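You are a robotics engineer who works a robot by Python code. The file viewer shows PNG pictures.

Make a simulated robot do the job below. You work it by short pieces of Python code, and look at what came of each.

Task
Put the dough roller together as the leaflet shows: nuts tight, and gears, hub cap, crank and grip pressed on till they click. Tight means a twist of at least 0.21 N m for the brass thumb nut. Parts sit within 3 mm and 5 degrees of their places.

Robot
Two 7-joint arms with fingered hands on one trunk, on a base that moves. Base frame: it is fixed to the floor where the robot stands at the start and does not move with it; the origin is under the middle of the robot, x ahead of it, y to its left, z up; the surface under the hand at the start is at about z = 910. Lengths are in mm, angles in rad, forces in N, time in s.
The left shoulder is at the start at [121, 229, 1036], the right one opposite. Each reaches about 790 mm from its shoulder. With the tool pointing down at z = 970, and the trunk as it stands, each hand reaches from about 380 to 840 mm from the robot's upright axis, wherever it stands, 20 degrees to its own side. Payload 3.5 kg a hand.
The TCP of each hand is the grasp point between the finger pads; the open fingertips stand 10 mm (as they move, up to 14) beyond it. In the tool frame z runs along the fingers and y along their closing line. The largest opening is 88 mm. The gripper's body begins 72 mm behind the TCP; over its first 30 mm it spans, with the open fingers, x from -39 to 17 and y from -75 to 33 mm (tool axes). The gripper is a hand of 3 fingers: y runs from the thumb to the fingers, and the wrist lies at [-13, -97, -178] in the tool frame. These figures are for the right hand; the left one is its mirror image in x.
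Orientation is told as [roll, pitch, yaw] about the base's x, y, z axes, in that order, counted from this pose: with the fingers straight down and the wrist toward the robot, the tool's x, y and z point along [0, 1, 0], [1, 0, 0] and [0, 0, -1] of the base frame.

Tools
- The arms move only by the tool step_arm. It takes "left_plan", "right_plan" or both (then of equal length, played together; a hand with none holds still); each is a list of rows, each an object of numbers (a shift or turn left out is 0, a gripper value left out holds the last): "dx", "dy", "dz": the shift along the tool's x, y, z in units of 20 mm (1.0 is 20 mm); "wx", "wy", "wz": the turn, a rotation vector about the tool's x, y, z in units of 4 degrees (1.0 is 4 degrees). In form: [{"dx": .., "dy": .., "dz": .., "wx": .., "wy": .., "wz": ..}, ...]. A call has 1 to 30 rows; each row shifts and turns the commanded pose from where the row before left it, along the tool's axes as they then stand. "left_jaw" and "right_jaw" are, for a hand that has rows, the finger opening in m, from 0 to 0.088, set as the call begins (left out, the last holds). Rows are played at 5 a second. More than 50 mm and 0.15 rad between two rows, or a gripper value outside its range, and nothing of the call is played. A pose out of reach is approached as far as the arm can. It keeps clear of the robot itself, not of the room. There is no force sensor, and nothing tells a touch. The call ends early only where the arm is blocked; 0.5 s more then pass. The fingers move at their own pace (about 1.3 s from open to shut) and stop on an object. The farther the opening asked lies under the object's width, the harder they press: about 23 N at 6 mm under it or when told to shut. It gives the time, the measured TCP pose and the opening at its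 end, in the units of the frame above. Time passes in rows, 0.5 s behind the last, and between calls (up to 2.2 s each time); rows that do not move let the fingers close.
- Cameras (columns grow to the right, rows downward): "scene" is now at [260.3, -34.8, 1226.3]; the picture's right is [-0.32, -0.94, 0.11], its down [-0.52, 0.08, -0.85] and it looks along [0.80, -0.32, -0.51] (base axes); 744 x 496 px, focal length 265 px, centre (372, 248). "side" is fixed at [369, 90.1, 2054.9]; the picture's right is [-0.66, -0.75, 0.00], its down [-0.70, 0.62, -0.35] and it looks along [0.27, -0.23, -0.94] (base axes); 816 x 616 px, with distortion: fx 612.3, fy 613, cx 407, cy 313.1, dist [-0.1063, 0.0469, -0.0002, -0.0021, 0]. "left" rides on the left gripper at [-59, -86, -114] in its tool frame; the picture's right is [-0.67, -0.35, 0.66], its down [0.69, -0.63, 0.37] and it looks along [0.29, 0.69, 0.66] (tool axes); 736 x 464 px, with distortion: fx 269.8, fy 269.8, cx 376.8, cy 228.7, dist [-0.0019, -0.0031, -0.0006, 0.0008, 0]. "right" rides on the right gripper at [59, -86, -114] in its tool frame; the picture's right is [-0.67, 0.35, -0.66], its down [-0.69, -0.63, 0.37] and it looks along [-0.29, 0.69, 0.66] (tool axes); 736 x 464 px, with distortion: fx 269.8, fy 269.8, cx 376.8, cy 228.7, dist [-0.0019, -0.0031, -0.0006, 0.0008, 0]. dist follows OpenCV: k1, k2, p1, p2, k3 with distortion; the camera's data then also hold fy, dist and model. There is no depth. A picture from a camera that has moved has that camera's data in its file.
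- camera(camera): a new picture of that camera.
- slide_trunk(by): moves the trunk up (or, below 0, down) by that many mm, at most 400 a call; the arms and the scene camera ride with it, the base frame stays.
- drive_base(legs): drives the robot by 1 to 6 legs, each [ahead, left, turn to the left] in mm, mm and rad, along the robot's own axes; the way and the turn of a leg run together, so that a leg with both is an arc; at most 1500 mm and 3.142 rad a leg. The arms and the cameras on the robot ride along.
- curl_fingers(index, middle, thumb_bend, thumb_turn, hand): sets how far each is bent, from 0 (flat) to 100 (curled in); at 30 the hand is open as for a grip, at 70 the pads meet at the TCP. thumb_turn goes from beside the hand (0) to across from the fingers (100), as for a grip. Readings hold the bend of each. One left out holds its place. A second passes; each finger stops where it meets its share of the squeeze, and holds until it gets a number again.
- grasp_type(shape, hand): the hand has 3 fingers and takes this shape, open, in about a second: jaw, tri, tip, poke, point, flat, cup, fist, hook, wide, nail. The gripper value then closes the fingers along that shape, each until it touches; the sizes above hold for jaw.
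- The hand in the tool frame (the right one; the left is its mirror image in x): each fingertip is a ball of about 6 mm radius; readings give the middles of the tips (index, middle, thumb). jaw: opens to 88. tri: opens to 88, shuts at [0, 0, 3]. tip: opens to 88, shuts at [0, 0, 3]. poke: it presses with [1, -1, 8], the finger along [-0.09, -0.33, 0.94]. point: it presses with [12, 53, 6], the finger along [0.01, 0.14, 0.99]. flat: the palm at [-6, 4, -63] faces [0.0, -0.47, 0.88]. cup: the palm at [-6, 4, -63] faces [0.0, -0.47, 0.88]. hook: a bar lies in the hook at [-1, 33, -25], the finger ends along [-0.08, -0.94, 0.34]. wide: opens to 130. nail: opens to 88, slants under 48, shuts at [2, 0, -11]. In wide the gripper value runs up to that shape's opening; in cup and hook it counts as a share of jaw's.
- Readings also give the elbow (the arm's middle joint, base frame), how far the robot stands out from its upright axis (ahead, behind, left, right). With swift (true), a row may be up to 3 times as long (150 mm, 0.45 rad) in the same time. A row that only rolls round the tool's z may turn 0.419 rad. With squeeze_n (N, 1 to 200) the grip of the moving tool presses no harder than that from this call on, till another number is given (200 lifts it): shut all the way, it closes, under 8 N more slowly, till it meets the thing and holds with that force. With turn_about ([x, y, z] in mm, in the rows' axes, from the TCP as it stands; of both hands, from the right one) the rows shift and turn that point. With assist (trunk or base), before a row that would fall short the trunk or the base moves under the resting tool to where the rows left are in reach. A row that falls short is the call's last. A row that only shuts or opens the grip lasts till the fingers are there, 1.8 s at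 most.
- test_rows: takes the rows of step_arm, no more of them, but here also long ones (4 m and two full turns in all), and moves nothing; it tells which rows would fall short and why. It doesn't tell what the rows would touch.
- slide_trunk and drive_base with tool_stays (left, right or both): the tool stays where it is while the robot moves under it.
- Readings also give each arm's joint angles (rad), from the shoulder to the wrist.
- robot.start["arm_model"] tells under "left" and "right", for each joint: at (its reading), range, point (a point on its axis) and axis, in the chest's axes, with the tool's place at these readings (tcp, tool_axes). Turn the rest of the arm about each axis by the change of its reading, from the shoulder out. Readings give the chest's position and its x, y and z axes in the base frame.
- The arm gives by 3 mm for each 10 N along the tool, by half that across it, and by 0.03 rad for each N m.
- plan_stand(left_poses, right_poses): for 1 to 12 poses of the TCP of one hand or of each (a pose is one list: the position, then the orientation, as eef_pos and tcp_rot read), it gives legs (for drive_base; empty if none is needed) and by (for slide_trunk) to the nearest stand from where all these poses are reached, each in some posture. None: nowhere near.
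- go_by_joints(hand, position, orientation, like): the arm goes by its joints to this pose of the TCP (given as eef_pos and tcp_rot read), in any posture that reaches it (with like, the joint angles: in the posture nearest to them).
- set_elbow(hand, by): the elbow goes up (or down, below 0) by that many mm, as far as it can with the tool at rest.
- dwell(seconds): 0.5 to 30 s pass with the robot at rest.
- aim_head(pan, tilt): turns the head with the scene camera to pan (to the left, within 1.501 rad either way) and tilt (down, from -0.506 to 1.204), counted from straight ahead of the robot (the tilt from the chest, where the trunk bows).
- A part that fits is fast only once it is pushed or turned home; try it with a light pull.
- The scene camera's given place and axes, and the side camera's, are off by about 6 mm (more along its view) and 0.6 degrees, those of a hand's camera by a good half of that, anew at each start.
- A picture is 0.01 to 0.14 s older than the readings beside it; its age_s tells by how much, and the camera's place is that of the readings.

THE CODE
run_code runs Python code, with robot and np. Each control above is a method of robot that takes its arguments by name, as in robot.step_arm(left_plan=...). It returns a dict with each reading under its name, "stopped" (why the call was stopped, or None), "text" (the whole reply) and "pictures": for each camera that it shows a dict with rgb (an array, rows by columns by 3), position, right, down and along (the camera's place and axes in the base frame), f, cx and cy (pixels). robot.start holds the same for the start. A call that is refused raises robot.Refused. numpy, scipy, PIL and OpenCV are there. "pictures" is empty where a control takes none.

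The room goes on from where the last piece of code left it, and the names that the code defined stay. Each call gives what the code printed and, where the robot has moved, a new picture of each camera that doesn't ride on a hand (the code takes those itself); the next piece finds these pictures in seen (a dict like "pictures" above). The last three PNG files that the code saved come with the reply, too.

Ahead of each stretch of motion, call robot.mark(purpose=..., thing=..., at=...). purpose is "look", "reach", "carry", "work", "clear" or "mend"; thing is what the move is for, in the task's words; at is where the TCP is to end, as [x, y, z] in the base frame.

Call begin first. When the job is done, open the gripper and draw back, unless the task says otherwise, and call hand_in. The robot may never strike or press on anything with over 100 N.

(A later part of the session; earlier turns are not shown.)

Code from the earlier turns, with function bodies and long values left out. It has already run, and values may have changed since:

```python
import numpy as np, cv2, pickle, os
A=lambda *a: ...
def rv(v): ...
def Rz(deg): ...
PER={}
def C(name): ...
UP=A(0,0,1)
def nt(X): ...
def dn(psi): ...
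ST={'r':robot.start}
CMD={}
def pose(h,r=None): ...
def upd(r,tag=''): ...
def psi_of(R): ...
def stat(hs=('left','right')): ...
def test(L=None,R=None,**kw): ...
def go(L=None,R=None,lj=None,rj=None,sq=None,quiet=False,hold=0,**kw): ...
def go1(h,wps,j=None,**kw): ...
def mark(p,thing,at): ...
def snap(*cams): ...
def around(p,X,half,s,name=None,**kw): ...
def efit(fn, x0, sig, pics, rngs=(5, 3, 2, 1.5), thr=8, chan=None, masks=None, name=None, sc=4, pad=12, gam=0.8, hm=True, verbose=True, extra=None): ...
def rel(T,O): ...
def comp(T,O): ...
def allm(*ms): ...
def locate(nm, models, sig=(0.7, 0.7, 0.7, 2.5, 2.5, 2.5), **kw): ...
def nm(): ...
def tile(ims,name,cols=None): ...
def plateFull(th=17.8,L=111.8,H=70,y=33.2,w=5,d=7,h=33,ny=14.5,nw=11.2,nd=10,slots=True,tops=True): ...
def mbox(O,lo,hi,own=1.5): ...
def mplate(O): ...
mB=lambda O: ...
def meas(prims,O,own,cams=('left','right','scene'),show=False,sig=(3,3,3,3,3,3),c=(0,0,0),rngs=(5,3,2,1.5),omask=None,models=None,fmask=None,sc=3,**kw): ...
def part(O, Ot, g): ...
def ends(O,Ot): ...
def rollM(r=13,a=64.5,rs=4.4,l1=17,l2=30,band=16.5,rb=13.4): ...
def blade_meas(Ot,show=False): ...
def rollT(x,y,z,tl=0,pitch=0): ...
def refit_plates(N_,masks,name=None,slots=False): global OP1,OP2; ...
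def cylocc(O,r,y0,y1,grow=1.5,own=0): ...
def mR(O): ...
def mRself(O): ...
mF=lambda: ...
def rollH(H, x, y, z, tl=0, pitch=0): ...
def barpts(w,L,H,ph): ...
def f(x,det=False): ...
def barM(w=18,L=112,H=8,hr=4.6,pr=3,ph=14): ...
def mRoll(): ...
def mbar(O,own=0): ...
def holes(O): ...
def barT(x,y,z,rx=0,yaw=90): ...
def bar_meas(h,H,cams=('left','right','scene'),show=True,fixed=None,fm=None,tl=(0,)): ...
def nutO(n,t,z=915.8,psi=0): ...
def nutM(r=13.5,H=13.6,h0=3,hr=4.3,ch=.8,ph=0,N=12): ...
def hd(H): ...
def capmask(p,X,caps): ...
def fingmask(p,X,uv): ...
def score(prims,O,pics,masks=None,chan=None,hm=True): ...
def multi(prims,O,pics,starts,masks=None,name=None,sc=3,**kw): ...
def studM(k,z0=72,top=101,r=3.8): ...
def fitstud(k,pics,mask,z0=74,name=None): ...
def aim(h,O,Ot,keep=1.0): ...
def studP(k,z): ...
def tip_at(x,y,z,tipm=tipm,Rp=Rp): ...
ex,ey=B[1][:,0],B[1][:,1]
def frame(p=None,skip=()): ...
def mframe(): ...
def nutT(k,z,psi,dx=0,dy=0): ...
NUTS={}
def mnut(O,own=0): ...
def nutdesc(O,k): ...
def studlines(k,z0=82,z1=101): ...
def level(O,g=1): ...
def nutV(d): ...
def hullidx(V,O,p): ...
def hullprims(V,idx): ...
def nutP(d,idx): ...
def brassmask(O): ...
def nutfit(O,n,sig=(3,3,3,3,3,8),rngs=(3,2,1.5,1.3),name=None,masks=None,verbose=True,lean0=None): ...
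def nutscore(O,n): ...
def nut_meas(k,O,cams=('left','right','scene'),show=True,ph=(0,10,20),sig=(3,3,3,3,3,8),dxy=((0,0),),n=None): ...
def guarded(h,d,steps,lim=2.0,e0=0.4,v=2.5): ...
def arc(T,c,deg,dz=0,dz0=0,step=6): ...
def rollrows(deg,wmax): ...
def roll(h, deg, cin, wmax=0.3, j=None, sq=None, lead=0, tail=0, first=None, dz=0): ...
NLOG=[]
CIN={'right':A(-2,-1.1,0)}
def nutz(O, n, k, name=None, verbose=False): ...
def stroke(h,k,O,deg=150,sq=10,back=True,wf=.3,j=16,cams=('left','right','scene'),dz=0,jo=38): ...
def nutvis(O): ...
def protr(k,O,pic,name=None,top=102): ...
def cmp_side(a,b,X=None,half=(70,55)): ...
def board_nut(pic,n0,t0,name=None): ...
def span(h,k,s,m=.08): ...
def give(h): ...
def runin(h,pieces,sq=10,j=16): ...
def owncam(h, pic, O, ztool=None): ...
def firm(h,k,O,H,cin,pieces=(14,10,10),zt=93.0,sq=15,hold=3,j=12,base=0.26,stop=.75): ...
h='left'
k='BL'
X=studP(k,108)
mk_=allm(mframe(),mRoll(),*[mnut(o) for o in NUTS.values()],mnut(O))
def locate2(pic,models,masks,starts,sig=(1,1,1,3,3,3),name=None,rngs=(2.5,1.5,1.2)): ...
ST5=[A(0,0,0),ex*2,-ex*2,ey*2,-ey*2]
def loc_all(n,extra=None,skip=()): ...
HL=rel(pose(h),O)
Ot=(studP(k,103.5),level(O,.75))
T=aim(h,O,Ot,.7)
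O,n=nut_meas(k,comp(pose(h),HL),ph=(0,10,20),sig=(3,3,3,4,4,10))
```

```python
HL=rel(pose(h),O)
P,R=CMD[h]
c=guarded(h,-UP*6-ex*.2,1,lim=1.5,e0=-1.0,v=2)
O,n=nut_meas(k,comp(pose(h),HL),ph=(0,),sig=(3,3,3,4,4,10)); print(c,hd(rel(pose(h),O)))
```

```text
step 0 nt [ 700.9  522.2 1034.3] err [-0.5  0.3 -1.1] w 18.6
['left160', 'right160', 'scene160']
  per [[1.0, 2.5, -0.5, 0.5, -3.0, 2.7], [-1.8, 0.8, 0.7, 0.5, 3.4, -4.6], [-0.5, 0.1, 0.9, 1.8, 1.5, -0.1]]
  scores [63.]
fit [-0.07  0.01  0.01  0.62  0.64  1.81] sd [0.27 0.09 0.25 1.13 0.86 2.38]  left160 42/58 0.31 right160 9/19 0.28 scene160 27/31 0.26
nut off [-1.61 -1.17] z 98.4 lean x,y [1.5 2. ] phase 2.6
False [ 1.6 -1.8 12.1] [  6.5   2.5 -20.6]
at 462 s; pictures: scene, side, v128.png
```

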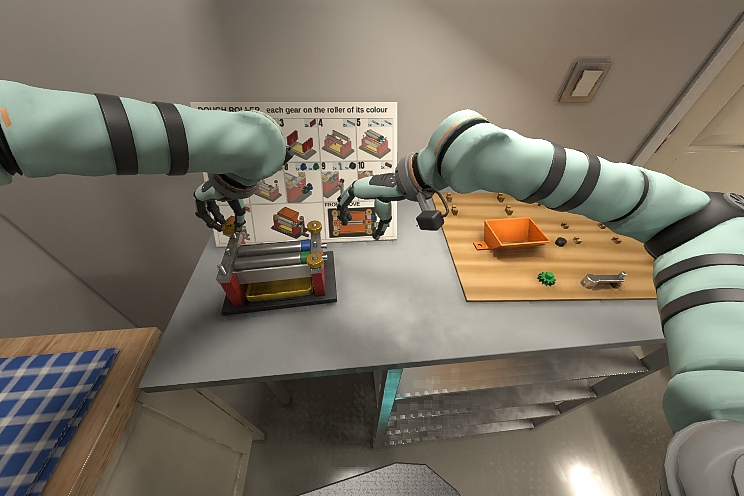

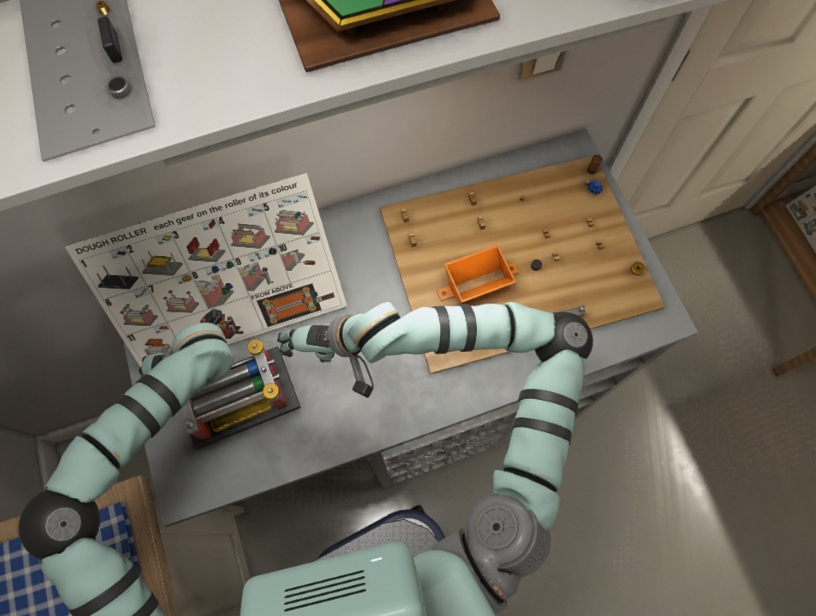

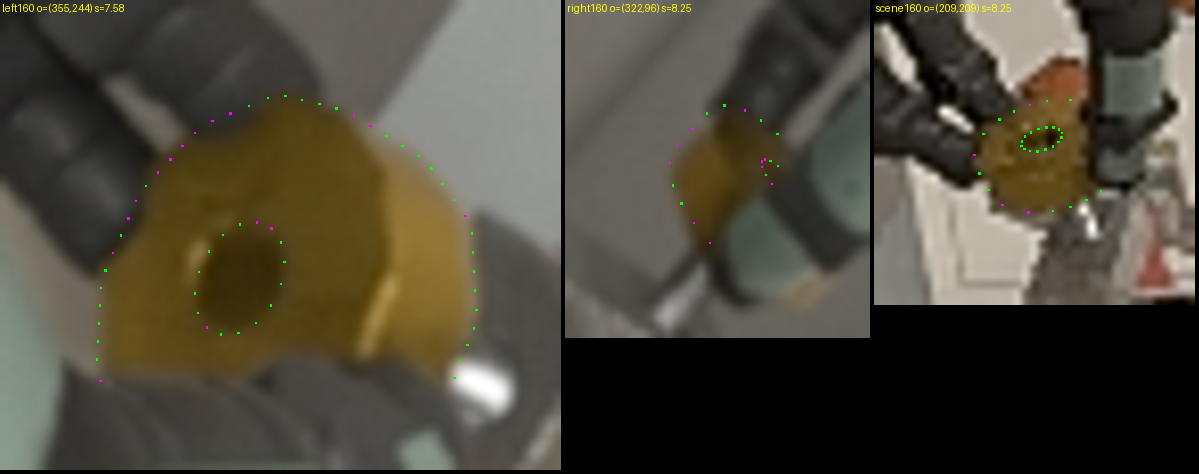

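```python
c=guarded(h,-UP*5+ex*.9+ey*.4,1,lim=1.5,e0=-1.0,v=2)
if not c: c=guarded(h,-UP*6.5,1,lim=1.5,e0=-1.0,v=2.5)
O,n=nut_meas(k,comp(pose(h),HL),ph=(0,10,20),sig=(3,3,3,4,4,10)); print(c,hd(rel(pose(h),O)))
```

```text
step 0 nt [ 702.7  520.9 1030.1] err [ 0.4 -1.5 -0.3] w 18.5
  step 0 nt [ 702.3  521.  1025.2] err [ 0.  -1.4  1.3] w 18.6
['left161', 'right161', 'scene161']
  per [[0.0, 2.3, -0.3, 1.0, -5.0, 1.4], [-0.9, 2.3, 0.0, 3.1, 2.8, -4.1], [-0.7, 0.0, 0.9, 2.0, 1.2, -0.1]]
  scores [61. 62. 61.]
fit [-0.01  0.01  0.08  0.44  0.37  0.24] sd [0.27 0.09 0.25 1.09 0.83 2.08]  left161 46/58 0.33 right161 9/18 0.28 scene161 23/33 0.38
nut off [-1.32 -1.7 ] z 88.8 lean x,y [0.9 1.2] phase 8.1
True [ 2.9 -1.5 12.6] [  5.5   2.2 -26.1]
at 464 s; pictures: scene, side, v129.png
```

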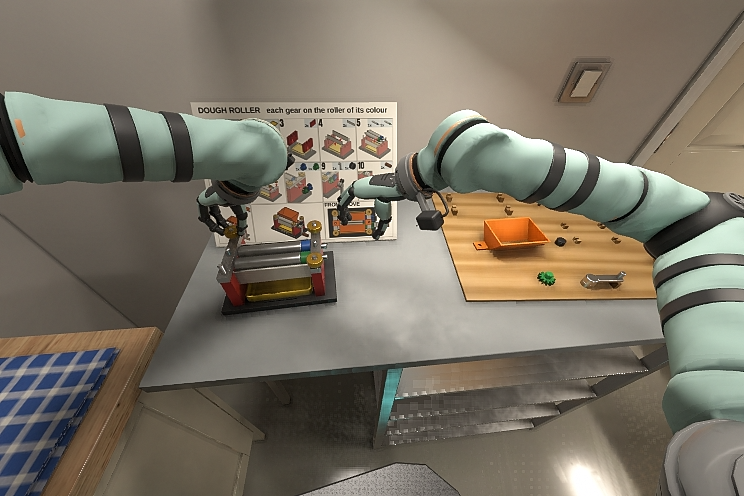

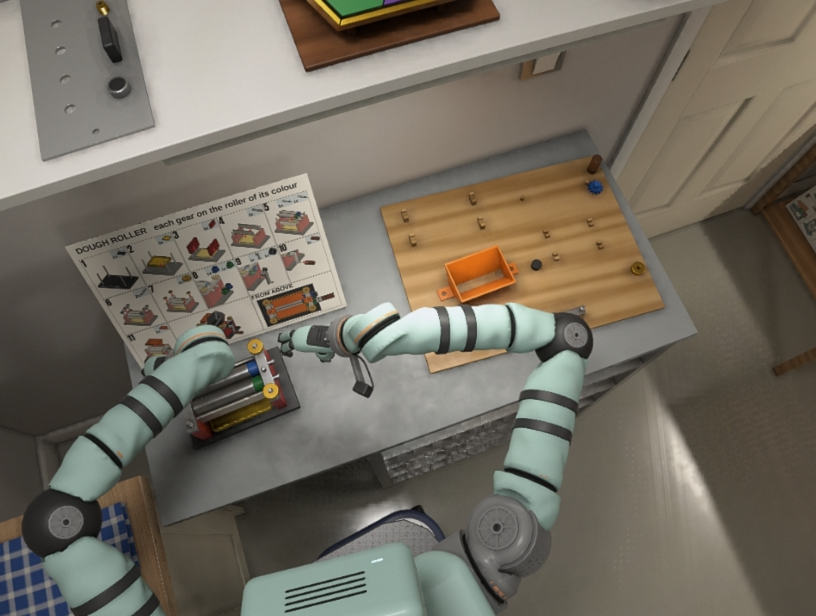

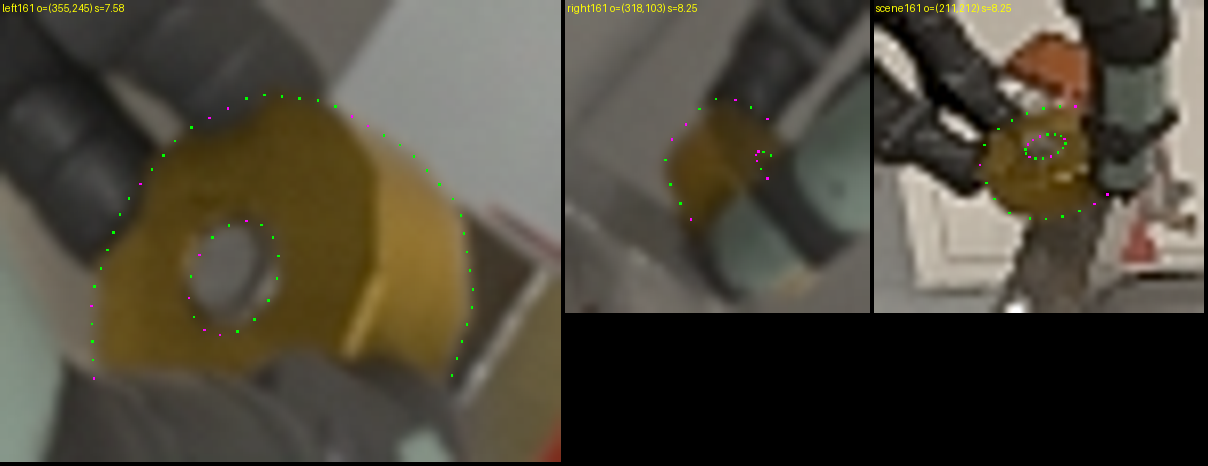

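```python
P,R=CMD[h]; cin=A(2.6,-1.2,5)
for a in(180,170,160,150):
    W=arc((P,R),P+R@cin,-a,dz=-.6); t=test(L=W,w=.14,blend=0)
    if t.startswith('every'): break
print(a)
if t.startswith('every'):
    mark('work','brass thumb nut',W[-1][0])
    go(L=W,w=.145,blend=0); TURN=a
    O,n=nut_meas(k,(O[0]-UP*.8+ex+ey,Rz(-a)@O[1]),sig=(3,3,3,2,2,10)); print(hd(rel(pose(h),O)))
```

```text
test 25 rows: every row is in reach
left fingertips at the last pose, as now bent (base frame): [[825.0, 225.0, 1021.0], [837.0, 216.0, 1021.0], [849.0, 246.0, 1019.0]]
180
l t469 nt [ 698.7  520.6 1023.5] psi -107.7 z [-0.04 -0.07 -1.  ] err [ 1.7 -1.8  0.2] rot [-0.18  0.12  0.28] w 17.9 q [ 1.5  0.7 -0.9  0.9  2.8 -2.1 -0.7] el [ 467.  690. 1149.]
['left162', 'right162', 'scene162']
  per [[0.2, 1.5, -0.3, 4.4, 3.5, -4.4], [-1.9, 1.1, 0.1, 3.0, 4.6, -4.3], [-0.7, -0.0, 0.8, 1.5, 1.2, 0.5]]
  scores [45. 42. 43.]
fit [ 0.06  0.01 -0.06  0.34 -0.29 -0.16] sd [0.19 0.09 0.19 1.21 0.86 2.05]  left162 33/42 0.28 right162 7/8 0.22 scene162 16/22 0.34
nut off [ 0.59 -0.49] z 86.2 lean x,y [-2.   0.3] phase 0.6
[ 2.1 -3.8 13.3] [  4.7   3.5 -18.2]
at 469 s; pictures: scene, side, v130.png
```

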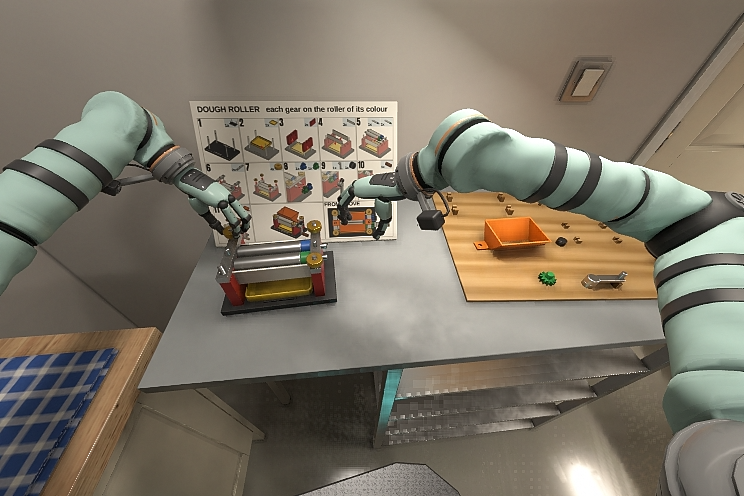

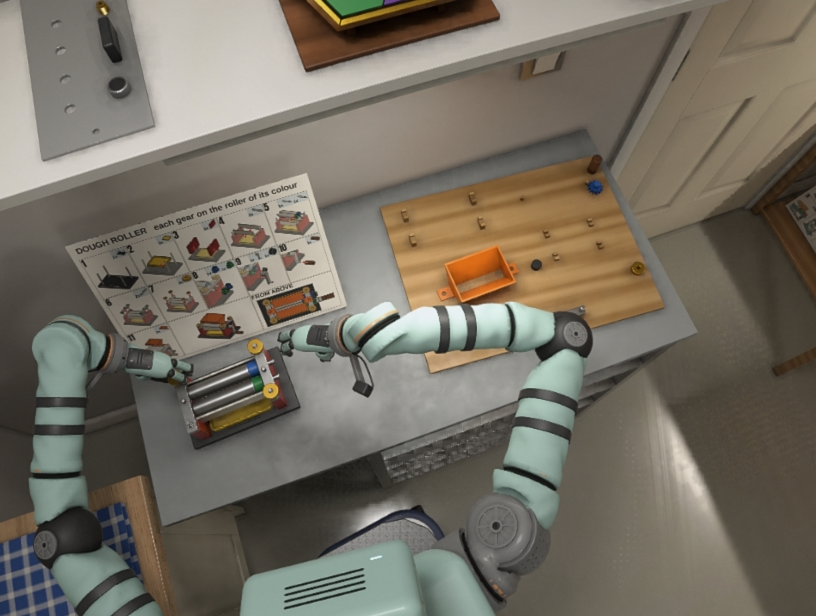

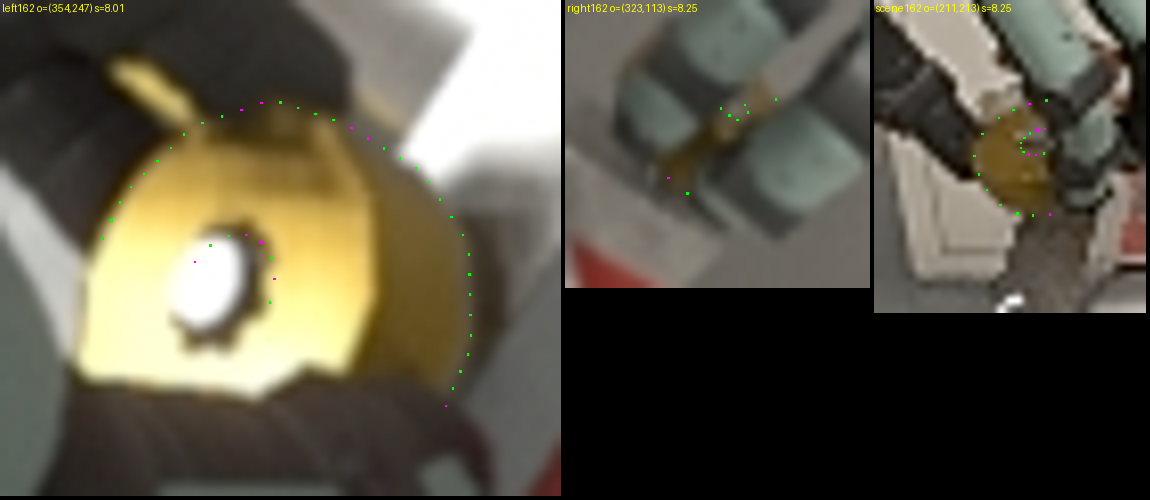

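```python
stat()
h='left'; k='BL'
upd(robot.grasp_type(shape='tri',hand='left'),'shape'); print(ST['r']['left_fingertips'])
CIN[h]=A(.6,-1,0)
R1=dn(psi_of(CMD[h][1])); P1=studP(k,97.8)-R1@CIN[h]-A(*(pose(h)[0]-CMD[h][0])[:2],0)*.5
print(nt(P1-CMD[h][0]))
roll(h,-180,CIN[h],.38,j=38,lead=3,first=(P1,R1))
n=snap('left','right','scene'); loc_all(n,mnut(O)); O=nutz((studP(k,87.3),Rz(0)),n,k); print('  ',nutdesc(O,k),'in hand',rel(pose(h),O)[0].round(1),owncam(h,n[0],O),protr(k,O,n[0],nm()))
```

```text
l t469 nt [ 698.7  520.6 1023.5] psi -107.7 z [-0.04 -0.07 -1.  ] err [ 1.7 -1.8  0.2] rot [-0.18  0.12  0.28] w 17.9 q [ 1.5  0.7 -0.9  0.9  2.8 -2.1 -0.7] el [ 467.  690. 1149.]
r t469 nt [ 650.9  283.  1063.8] psi 58.2 z [ 0.11  0.18 -0.98] err [ 0.9 -2.   1.8] rot [0.18 0.02 0.21] w 45.0 q [ 1.3  1.2 -0.8  2.1  1.7 -1.1  0.7] el [ 501. -102. 1162.]
[[-6.4, 43.9, 3.9], [9.3, 44.0, 3.9], [-0.2, -48.0, 2.6]]
[ 3.14 -0.32 -1.84]
l t473 nt [ 702.   522.8 1021.1] psi 71.9 z [ 0. -0. -1.] err [ 0.2 -0.8 -0.4] rot [-0.2  -0.24 -0.15] w 38.3 q [ 1.9  0.7 -1.6  1.5  2.2 -2.2  3. ] el [ 464.  648. 1255.]
['left163', 'right163', 'scene163']
  per [[0.5, 0.5, 1.2, 0.2, -5.0, 0.6], [-0.5, 1.9, -0.2, 0.9, 4.3, -5.0], [-0.7, -0.0, 0.8, 1.3, 1.2, 0.2]]
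   nut off [-1.09 -0.19] z 87.6 lean x,y [0. 0.] phase 25.1 in hand [ 2.3 -0.6  9.8] (array([ 2.2, -2.8]), np.float64(24.7), np.float64(9.8), 27) (np.float64(1.56), np.float64(25.6), 35)
at 473 s; pictures: scene, side, v131.png
```

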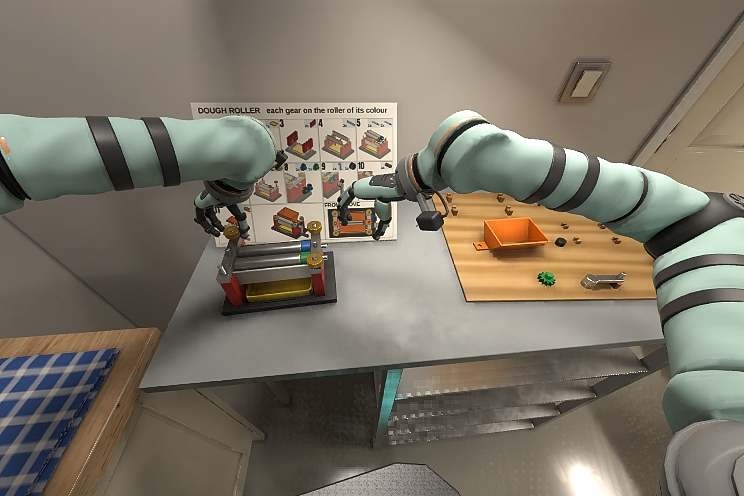

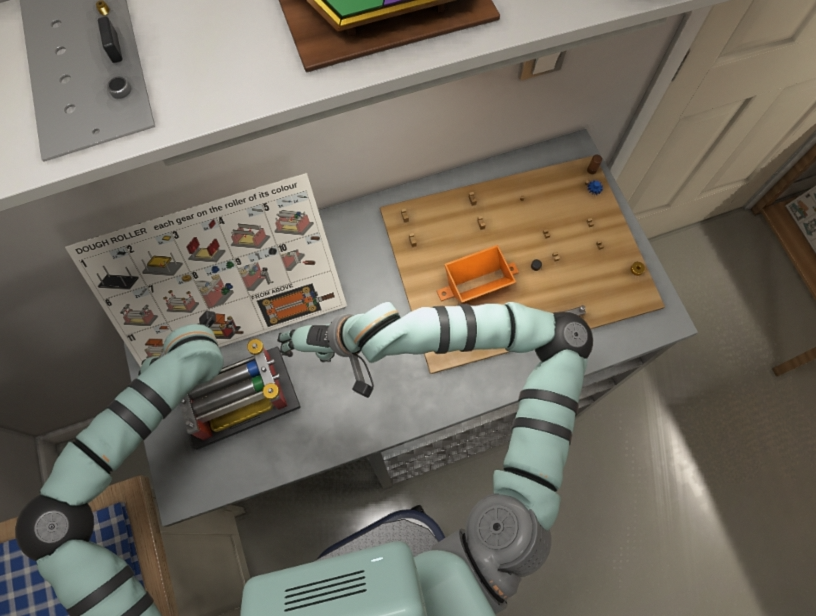

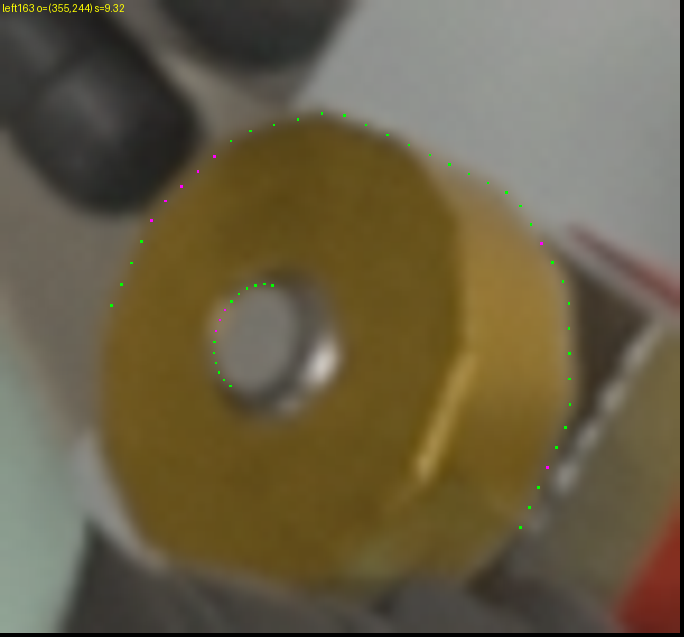

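```python
CIN[h]=A(1.7,-1.3,0)
def stroke(h,k,O,deg=180,sq=10,back=None,wf=.3,j=16,dz=0,jo=38):
    cin=CIN[h]
    roll(h,deg,cin,wf,j=j,sq=sq,lead=1,first=(CMD[h][0]+UP*dz,CMD[h][1]))
    tips=A(ST['r'][h+'_fingertips']); e=np.linalg.norm((pose(h)[0]-CMD[h][0])[:2]); ne=snap(h); sp_=(tips[0,0]+tips[1,0])/2-tips[2,0]
    print('  tips',tips.tolist(),'spread %.1f'%sp_)
    roll(h,-(back or deg),cin,.4,j=jo,lead=1)
    n=snap('left','right','scene'); loc_all(n,mnut(O)); O=nutz((O[0]-UP*.55,O[1]),n,k); own=[q for q in n if q.startswith(h)][0]
    print('  ',nutdesc(O,k),'in hand',rel(pose(h),O)[0].round(1),'protr',protr(k,O,own)); NLOG.append((k,O,n,ne)); return O,e,sp_
for i in range(6):
    z0=O[0][2]; O,e,sp_=stroke(h,k,O,dz=-.6 if i in(2,4) else 0); TURN+=180
    if e>4.5 or sp_>5: break
print(TURN)
```

```text
l t477 nt [ 698.8  522.2 1020.8] psi -108.0 z [ 0.   -0.01 -1.  ] err [ 1.  -0.  -0.7] rot [-0.36 -0.18 -0.  ] w 23.3 q [ 1.5  0.7 -0.9  1.   2.7 -2.1 -0.7] el [ 463.  694. 1146.]
['left164']
  tips [[-5.6, 15.9, 1.7], [8.6, 16.6, 2.9], [0.4, -17.5, 2.4]] spread 1.1
l t480 nt [ 701.4  524.9 1021.4] psi 72.2 z [ 0.01  0.   -1.  ] err [-0.4  1.3 -0.1] rot [ 0.24 -0.38  0.14] w 38.4 q [ 2.   0.7 -1.7  1.5  2.2 -2.1  3. ] el [ 465.  646. 1258.]
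['left165', 'right165', 'scene165']
  per [[0.3, 1.6, -0.7, -1.1, -5.7, 1.3], [-0.7, 1.8, -0.2, 1.1, 3.8, -4.9], [-0.6, 0.0, 0.6, 1.4, 1.1, 0.2]]
   nut off [-0.77  0.15] z 86.3 lean x,y [0. 0.] phase 13.2 in hand [ 0.9 -2.1 11.4] protr (np.float64(2.11), np.float64(23.6), 37)
l t484 nt [ 698.   521.7 1020.8] psi -108.0 z [ 0. -0. -1.] err [ 0.1 -0.5 -0.7] rot [-0.07 -0.22 -0.06] w 23.7 q [ 1.5  0.7 -0.9  1.   2.7 -2.1 -0.7] el [ 465.  690. 1150.]
['left166']
  tips [[-7.0, 14.9, 2.4], [7.8, 17.5, 2.4], [-0.3, -16.2, 2.0]] spread 0.7
l t488 nt [ 701.5  523.7 1022.2] psi 72.3 z [ 0.  0. -1.] err [-0.4  0.   0.7] rot [ 0.17 -0.23  0.25] w 38.2 q [ 2.   0.7 -1.7  1.5  2.2 -2.2  3. ] el [ 467.  649. 1259.]
['left167', 'right167', 'scene167']
  per [[-0.3, 2.0, -1.3, -1.3, -6.7, -0.2], [-0.5, 2.0, -0.2, 1.0, 4.0, -5.1], [-0.7, 0.1, 0.7, 1.8, 1.0, -0.5]]
   nut off [-1.   -0.02] z 85.5 lean x,y [0. 0.] phase 10.9 in hand [ 1.5 -1.2 13. ] protr (np.float64(2.72), np.float64(9.1), 42)
l t492 nt [ 699.   522.1 1020.1] psi -108.0 z [ 0. -0. -1.] err [ 1.2 -0.1 -0.8] rot [-0.07 -0.22 -0.  ] w 22.2 q [ 1.5  0.7 -0.9  1.   2.7 -2.1 -0.7] el [ 464.  692. 1146.]
['left168']
  tips [[-7.0, 15.6, 2.6], [8.3, 16.6, 2.1], [1.1, -16.8, 1.9]] spread -0.4
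l t495 nt [ 700.6  523.8 1020.4] psi 72.3 z [ 0. -0. -1.] err [-1.3  0.2 -0.5] rot [-0.04 -0.11  0.25] w 37.3 q [ 2.   0.7 -1.7  1.5  2.2 -2.1  3. ] el [ 469.  647. 1258.]
['left169', 'right169', 'scene169']
  per [[-0.7, -0.3, 0.6, -0.9, -2.9, 0.2], [-0.9, 1.8, 0.0, 1.2, 3.7, -5.1], [-0.7, -0.0, 0.7, 1.6, 1.2, 0.0]]
   nut off [-1.15 -0.32] z 86.1 lean x,y [0. 0.] phase 21.6 in hand [ 0.6 -1.3 10.6] protr (np.float64(3.3), np.float64(24.0), 52)
l t499 nt [ 699.7  521.9 1020.5] psi -107.6 z [ 0. -0. -1.] err [ 1.9 -0.3 -0.4] rot [-0.18 -0.    0.34] w 22.5 q [ 1.5  0.7 -0.9  1.   2.7 -2.1 -0.7] el [ 465.  691. 1146.]
['left170']
  tips [[-6.8, 15.1, 2.4], [6.4, 16.8, 3.1], [1.9, -18.1, 2.2]] spread -2.1
l t502 nt [ 700.7  524.8 1020. ] psi 72.3 z [ 0.  0. -1.] err [-1.1  1.1 -0.9] rot [ 0.04 -0.25  0.25] w 37.9 q [ 2.   0.7 -1.7  1.5  2.2 -2.1  3. ] el [ 466.  646. 1257.]
['left171', 'right171', 'scene171']
  per [[1.3, -0.1, 2.0, 1.3, -2.0, 2.0], [-0.6, 1.9, -0.2, 0.9, 3.9, -5.1], [-0.7, 0.0, 0.9, 1.7, 1.1, -0.3]]
   nut off [-0.94  0.08] z 84.9 lean x,y [0. 0.] phase 22.8 in hand [ 0.4 -1.8 11.4] protr (np.float64(3.77), np.float64(23.3), 46)
l t506 nt [ 699.4  521.9 1019.4] psi -108.0 z [-0.   -0.01 -1.  ] err [ 1.6 -0.3 -0.9] rot [-0.54  0.18 -0.  ] w 22.4 q [ 1.5  0.7 -0.9  1.   2.7 -2.1 -0.7] el [ 465.  692. 1152.]
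['left172']
  tips [[-5.8, 16.3, 3.7], [8.6, 16.5, 2.3], [2.0, -16.8, 2.4]] spread -0.6
l t509 nt [ 701.9  522.7 1019.4] psi 72.2 z [-0. -0. -1.] err [-0.  -0.9 -0.9] rot [-0.22  0.07  0.14] w 37.2 q [ 2.   0.7 -1.7  1.5  2.2 -2.1  3. ] el [ 470.  649. 1260.]
['left173', 'right173', 'scene173']
  per [[1.0, 1.3, -2.4, -0.6, -2.0, 1.2], [-0.9, 1.8, -0.0, 1.7, 3.3, -5.3], [-0.9, -0.0, 1.0, 2.1, 1.2, -0.8]]
   nut off [-0.57 -0.17] z 84.0 lean x,y [0. 0.] phase 25.6 in hand [ 1.6 -0.3 11.7] protr (np.float64(4.37), np.float64(21.0), 39)
l t513 nt [ 700.1  521.1 1019.4] psi -108.0 z [ 0. -0. -1.] err [ 2.3 -1.1 -0.9] rot [-0.02 -0.24 -0.  ] w 21.3 q [ 1.5  0.7 -0.9  1.   2.7 -2.1 -0.7] el [ 464.  692. 1150.]
['left174']
  tips [[-7.1, 14.2, 3.7], [7.0, 16.1, 3.5], [1.1, -18.1, 1.9]] spread -1.1
l t516 nt [ 701.1  522.8 1019.4] psi 72.5 z [ 0.01  0.   -1.  ] err [-0.8 -0.8 -0.9] rot [ 0.06 -0.38  0.42] w 37.4 q [ 2.   0.7 -1.7  1.5  2.2 -2.1  3. ] el [ 467.  643. 1259.]
['left175', 'right175', 'scene175']
  per [[-0.1, 1.9, -1.3, -0.3, -3.1, -0.6], [-0.8, 1.9, -0.1, 1.4, 3.7, -5.4], [-0.7, -0.1, 0.8, 1.5, 1.2, -0.0]]
   nut off [-0.71 -0.44] z 83.6 lean x,y [0. 0.] phase 26.0 in hand [ 1.  -0.5 12.1] protr (np.float64(4.79), np.float64(20.5), 35)
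1260
at 516 s; pictures: scene, side
```

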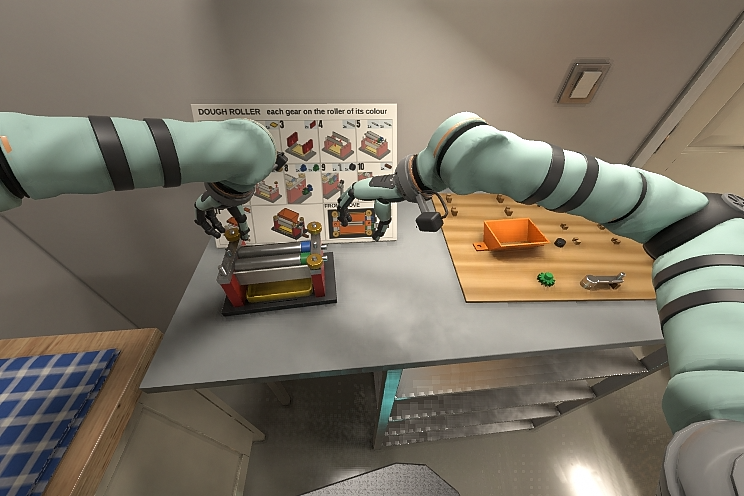

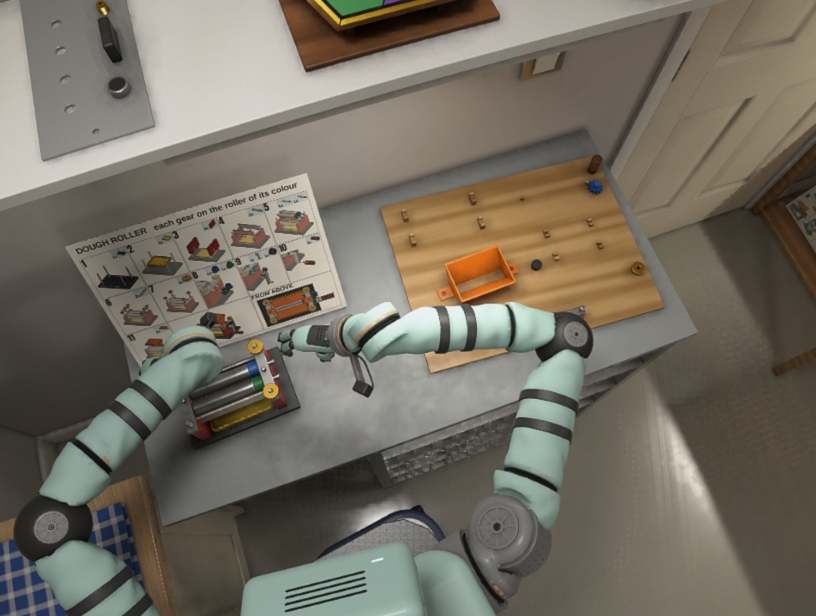

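```python
tot,stalled=runin(h,[120]); TURN+=tot
a=snap(h); print(protr(k,O,a[0]))
P,R=CMD[h]
go1(h,[(P,R),(P-UP*2.6,R)],36,v=2,quiet=True,hold=1)
n=snap('left','right','scene'); loc_all(n,mnut(O)); O=nutz((O[0]-UP*.4,O[1]),n,k); oc=owncam(h,n[0],O); print(nutdesc(O,k),oc,protr(k,O,n[0],nm())); stat(h)
```

```text
l t520 nt [ 699.   521.6 1019.1] psi -47.9 z [-0. -0. -1.] err [-0.5  0.8 -1.2] rot [-0.16  0.01  0.1 ] w 21.6 q [ 1.4  1.  -1.   1.6  2.  -1.3  0.2] el [ 408.  769. 1161.]
   turned 120 give -1.1 [[-7.7, 17.0, 3.5], [7.6, 18.1, 2.5], [-2.1, -14.3, 2.2]]
['left176']
(np.float64(5.23), np.float64(18.4), 33)
['left177', 'right177', 'scene177']
  per [[-0.2, -0.9, 0.3, 2.7, 4.5, -2.3], [-1.5, 2.0, 0.1, 2.8, 3.0, -5.2], [-1.0, 0.1, 1.0, 1.4, 1.0, 0.4]]
nut off [ 0.18 -0.38] z 83.0 lean x,y [0. 0.] phase 18.4 (array([ 3.1, -0.5]), np.float64(19.2), np.float64(9.1), 28) (np.float64(5.04), np.float64(21.5), 43)
l t522 nt [ 699.8  521.5 1015.8] psi -48.0 z [-0.  0. -1.] err [ 0.3  0.6 -1.9] rot [ 0.    0.08 -0.01] w 35.4 q [ 1.4  1.  -1.   1.6  2.  -1.3  0.2] el [ 409.  770. 1158.]
at 522 s; pictures: scene, side, v132.png
```

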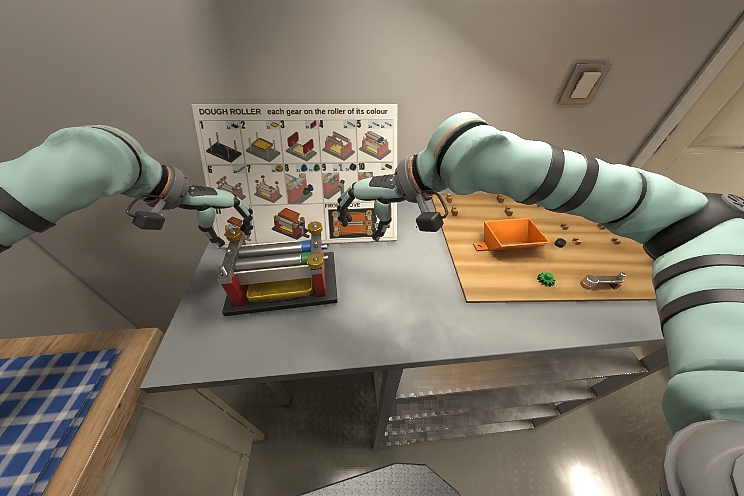

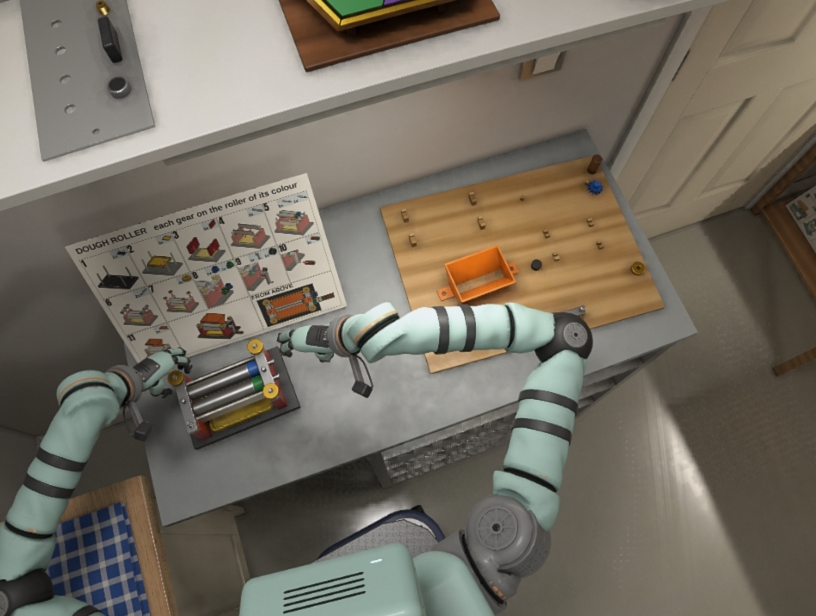

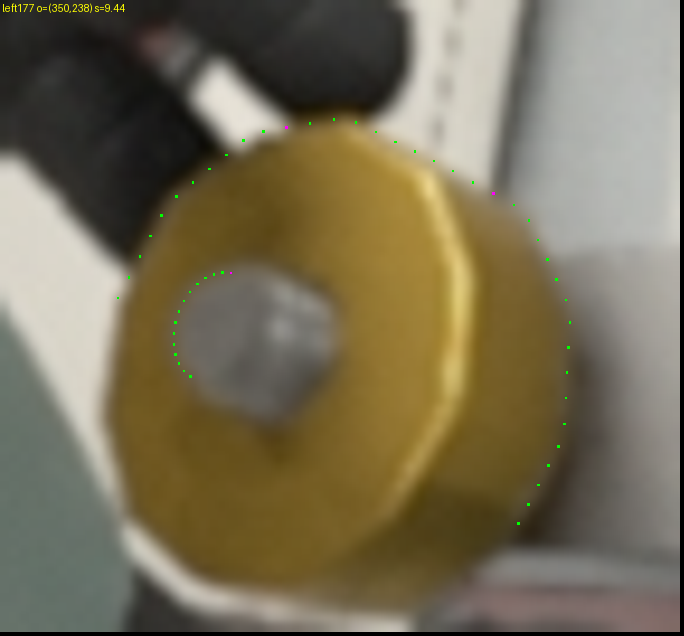

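```python
firm(h,k,O,oc[0],(1.7,-1),pieces=(25,12,10,10),zt=92.6,sq=15,base=.1,stop=.7)
```

```text
l t523 nt [ 699.6  522.9 1016.9] psi -48.0 z [-0.  0. -1.] err [-1.1  1.6 -1.3] rot [ 0.    0.08 -0.01] w 21.2 q [ 1.4  1.  -1.   1.6  2.  -1.3  0.2] el [ 410.  763. 1159.]
[[-7.7, 17.0, 2.8], [8.3, 17.8, 3.1], [-0.1, -15.8, 2.4]]
['left178']
(array([2.3, 0.4]), np.float64(20.9), np.float64(10.2), 26)
l t525 nt [ 700.4  522.3 1017.6] psi -72.5 z [-0.  0. -1.] err [ 0.5  0.5 -0.6] rot [0.11 0.22 0.52] w 21.2 q [ 1.4  0.9 -0.9  1.4  2.3 -1.5 -0.3] el [ 426.  747. 1144.]
['left179']
   tips [[-7.2, 16.6, 3.8], [7.2, 16.9, 3.8], [-5.7, -15.6, 1.7]] wrist give 0.42 deg side [ 1.1  1.5 -0.7] spread 5.3 (array([ 1.8, -0.3]), np.float64(19.9), np.float64(10.9), 18) (np.float64(5.22), np.float64(21.0), 31)
l t526 nt [ 698.7  522.3 1017.5] psi -84.4 z [-0. -0. -1.] err [-1.   0.2 -0.7] rot [-0.25  0.21  0.6 ] w 20.7 q [ 1.4  0.8 -0.9  1.2  2.4 -1.7 -0.4] el [ 439.  730. 1142.]
['left180']
   tips [[-7.0, 16.3, 3.3], [8.1, 17.7, 2.0], [-3.7, -15.0, 2.0]] wrist give 0.50 deg side [-0.   1.4 -0.6] spread 3.8 (array([ 4. , -0.4]), np.float64(17.0), np.float64(10.8), 18) (np.float64(5.49), np.float64(17.2), 29)
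l t527 nt [ 697.8  522.7 1019.1] psi -94.4 z [-0. -0. -1.] err [-1.7  0.4  0.9] rot [-0.1   0.24  0.58] w 21.0 q [ 1.5  0.8 -0.9  1.1  2.6 -1.8 -0.6] el [ 452.  712. 1141.]
['left181']
   tips [[-7.0, 16.3, 3.3], [8.1, 17.7, 2.0], [-4.1, -13.6, 2.0]] wrist give 0.48 deg side [-0.6  1.3 -2.2] spread 4.2 (array([5.9, 0.1]), np.float64(9.5), np.float64(12.4), 13) (np.float64(7.92), np.float64(29.4), 14)
l t528 nt [ 696.3  524.5 1018.3] psi -104.7 z [ 0.   -0.01 -1.  ] err [-3.1  1.8  0.1] rot [-0.34 -0.15  0.32] w 20.3 q [ 1.5  0.7 -0.9  1.   2.7 -2.  -0.7] el [ 459.  698. 1144.]
['left182']
   tips [[-8.1, 14.2, 3.2], [7.0, 18.7, 2.4], [-2.8, -14.4, 1.8]] wrist give 0.22 deg side [-2.   0.3 -1.4] spread 1.8 (array([ 7. , -0.3]), np.float64(13.1), np.float64(11.6), 13) (np.float64(8.36), np.float64(29.1), 19)
left178 origin (339, 231) s 5.5
left179 origin (341, 232) s 5.5
left180 origin (340, 234) s 5.5
left181 origin (341, 233) s 5.5
left182 origin (337, 235) s 5.5
at 528 s; pictures: scene, side, v133.png
```

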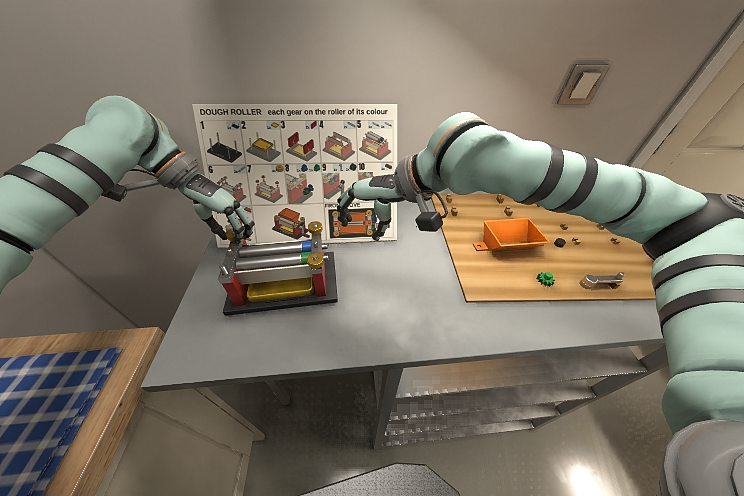

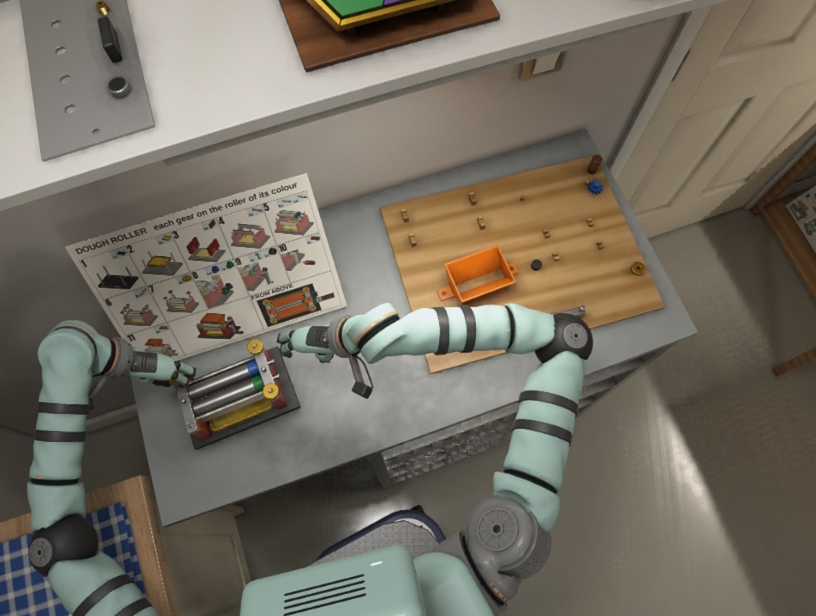

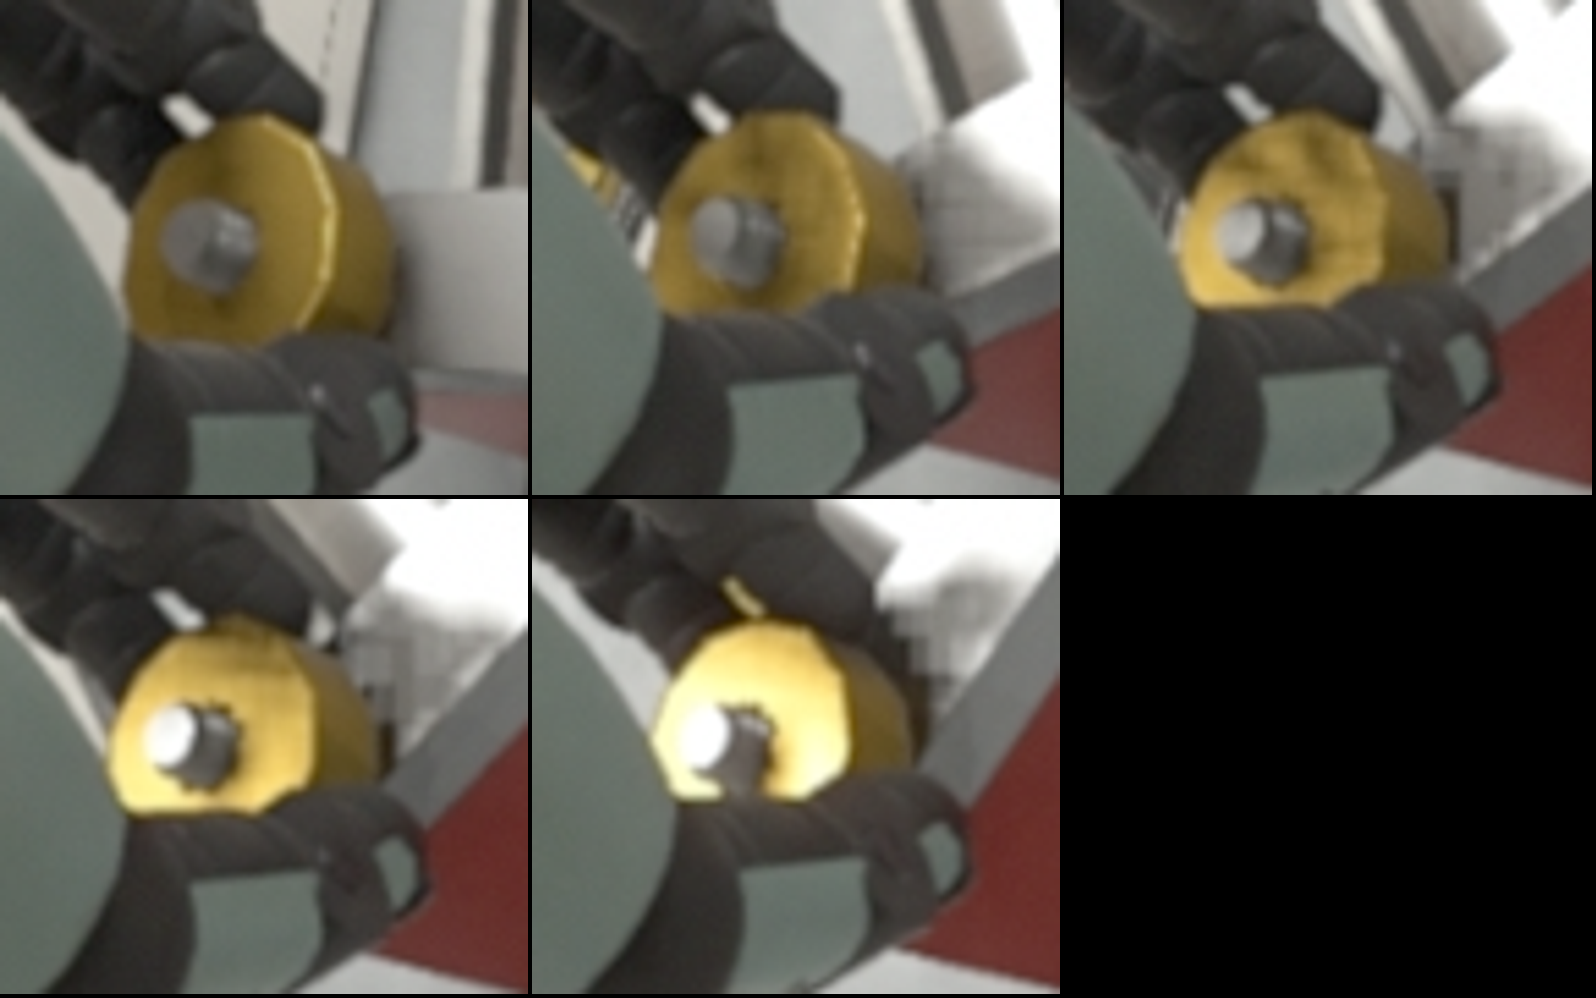

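```python
roll(h,-46,CIN[h],.3,j=36,lead=2)
n=snap('left','right','scene'); loc_all(n,mnut(O)); O=nutz(O,n,k); oc=owncam(h,n[0],O); print(nutdesc(O,k),oc,protr(k,O,n[0],nm()))
```

```text
l t530 nt [ 699.6  523.9 1017.9] psi -58.8 z [ 0.01  0.   -1.  ] err [-0.8  2.4 -0.3] rot [ 0.13 -0.32  0.16] w 32.9 q [ 1.4  1.  -1.   1.5  2.1 -1.3 -0. ] el [ 414.  761. 1152.]
['left183', 'right183', 'scene183']
  per [[-0.8, 0.1, -0.2, 4.1, 6.7, -4.0], [-1.6, 1.7, 0.3, 3.2, 3.4, -4.8], [-1.0, 0.1, 0.8, 1.0, 0.8, 0.5]]
nut off [ 0.09 -0.07] z 83.2 lean x,y [0. 0.] phase 11.2 (array([3. , 2.8]), np.float64(10.8), np.float64(11.0), 32) (np.float64(5.28), np.float64(11.0), 48)
at 530 s; pictures: scene, side, v134.png
```

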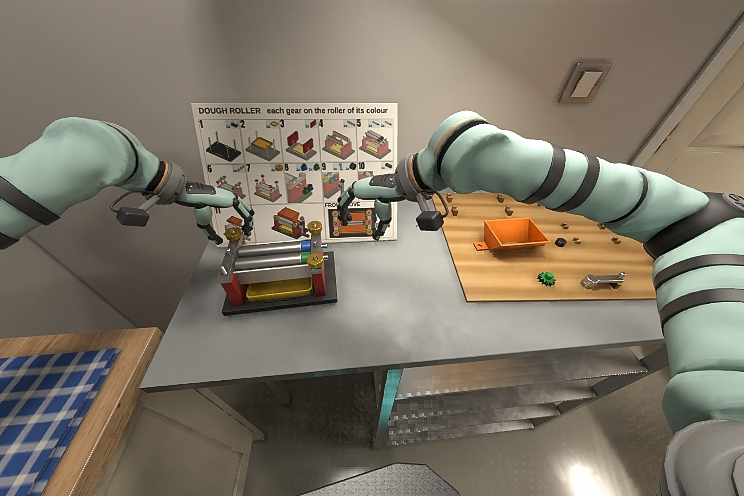

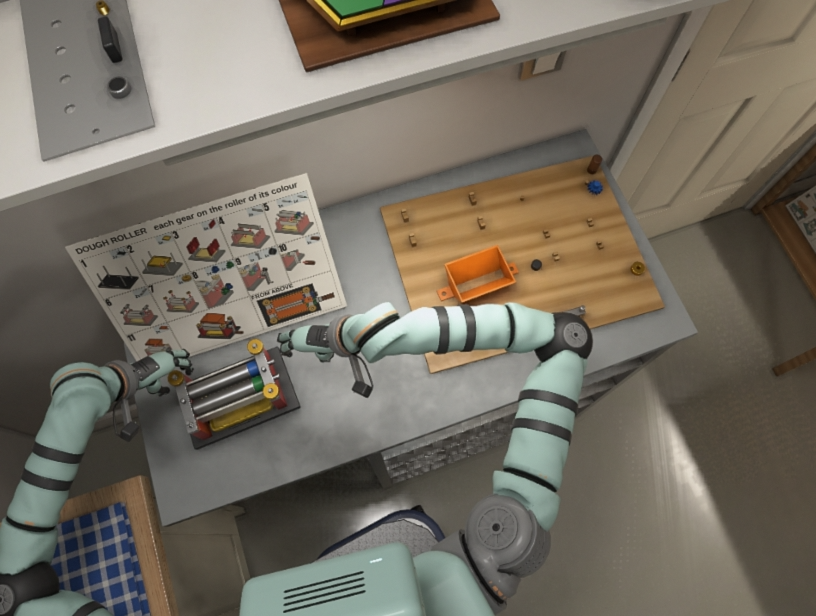

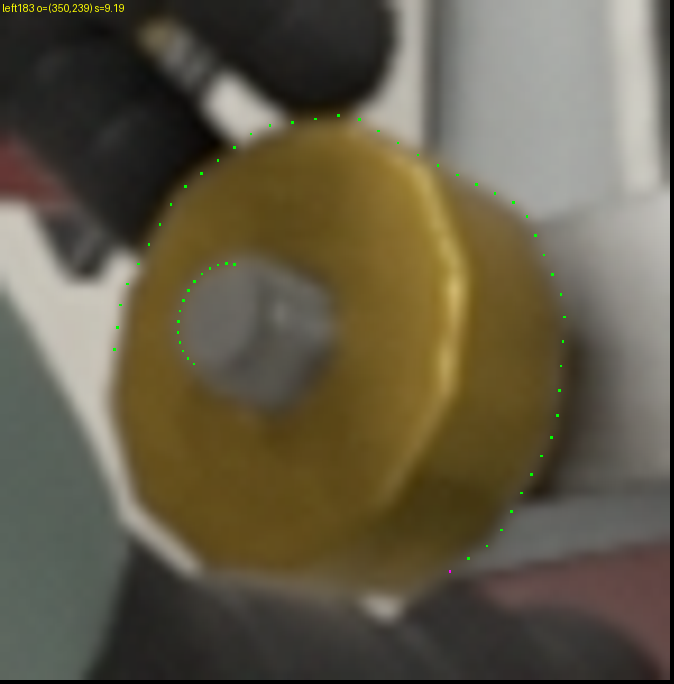

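```python
import inspect
print(h,k,oc)
print(stat())
```

```text
left BL (array([3. , 2.8]), np.float64(10.8), np.float64(11.0), 32)
l t530 nt [ 699.6  523.9 1017.9] psi -58.8 z [ 0.01  0.   -1.  ] err [-0.8  2.4 -0.3] rot [ 0.13 -0.32  0.16] w 32.9 q [ 1.4  1.  -1.   1.5  2.1 -1.3 -0. ] el [ 414.  761. 1152.]
r t530 nt [ 651.   285.9 1061.4] psi 58.2 z [ 0.11  0.18 -0.98] err [ 1.   0.9 -0.6] rot [ 0.25 -0.09  0.25] w 45.0 q [ 1.3  1.2 -0.8  2.1  1.7 -1.1  0.7] el [ 499. -103. 1159.]
None
at 530 s; pictures: none, as the robot has not moved
```

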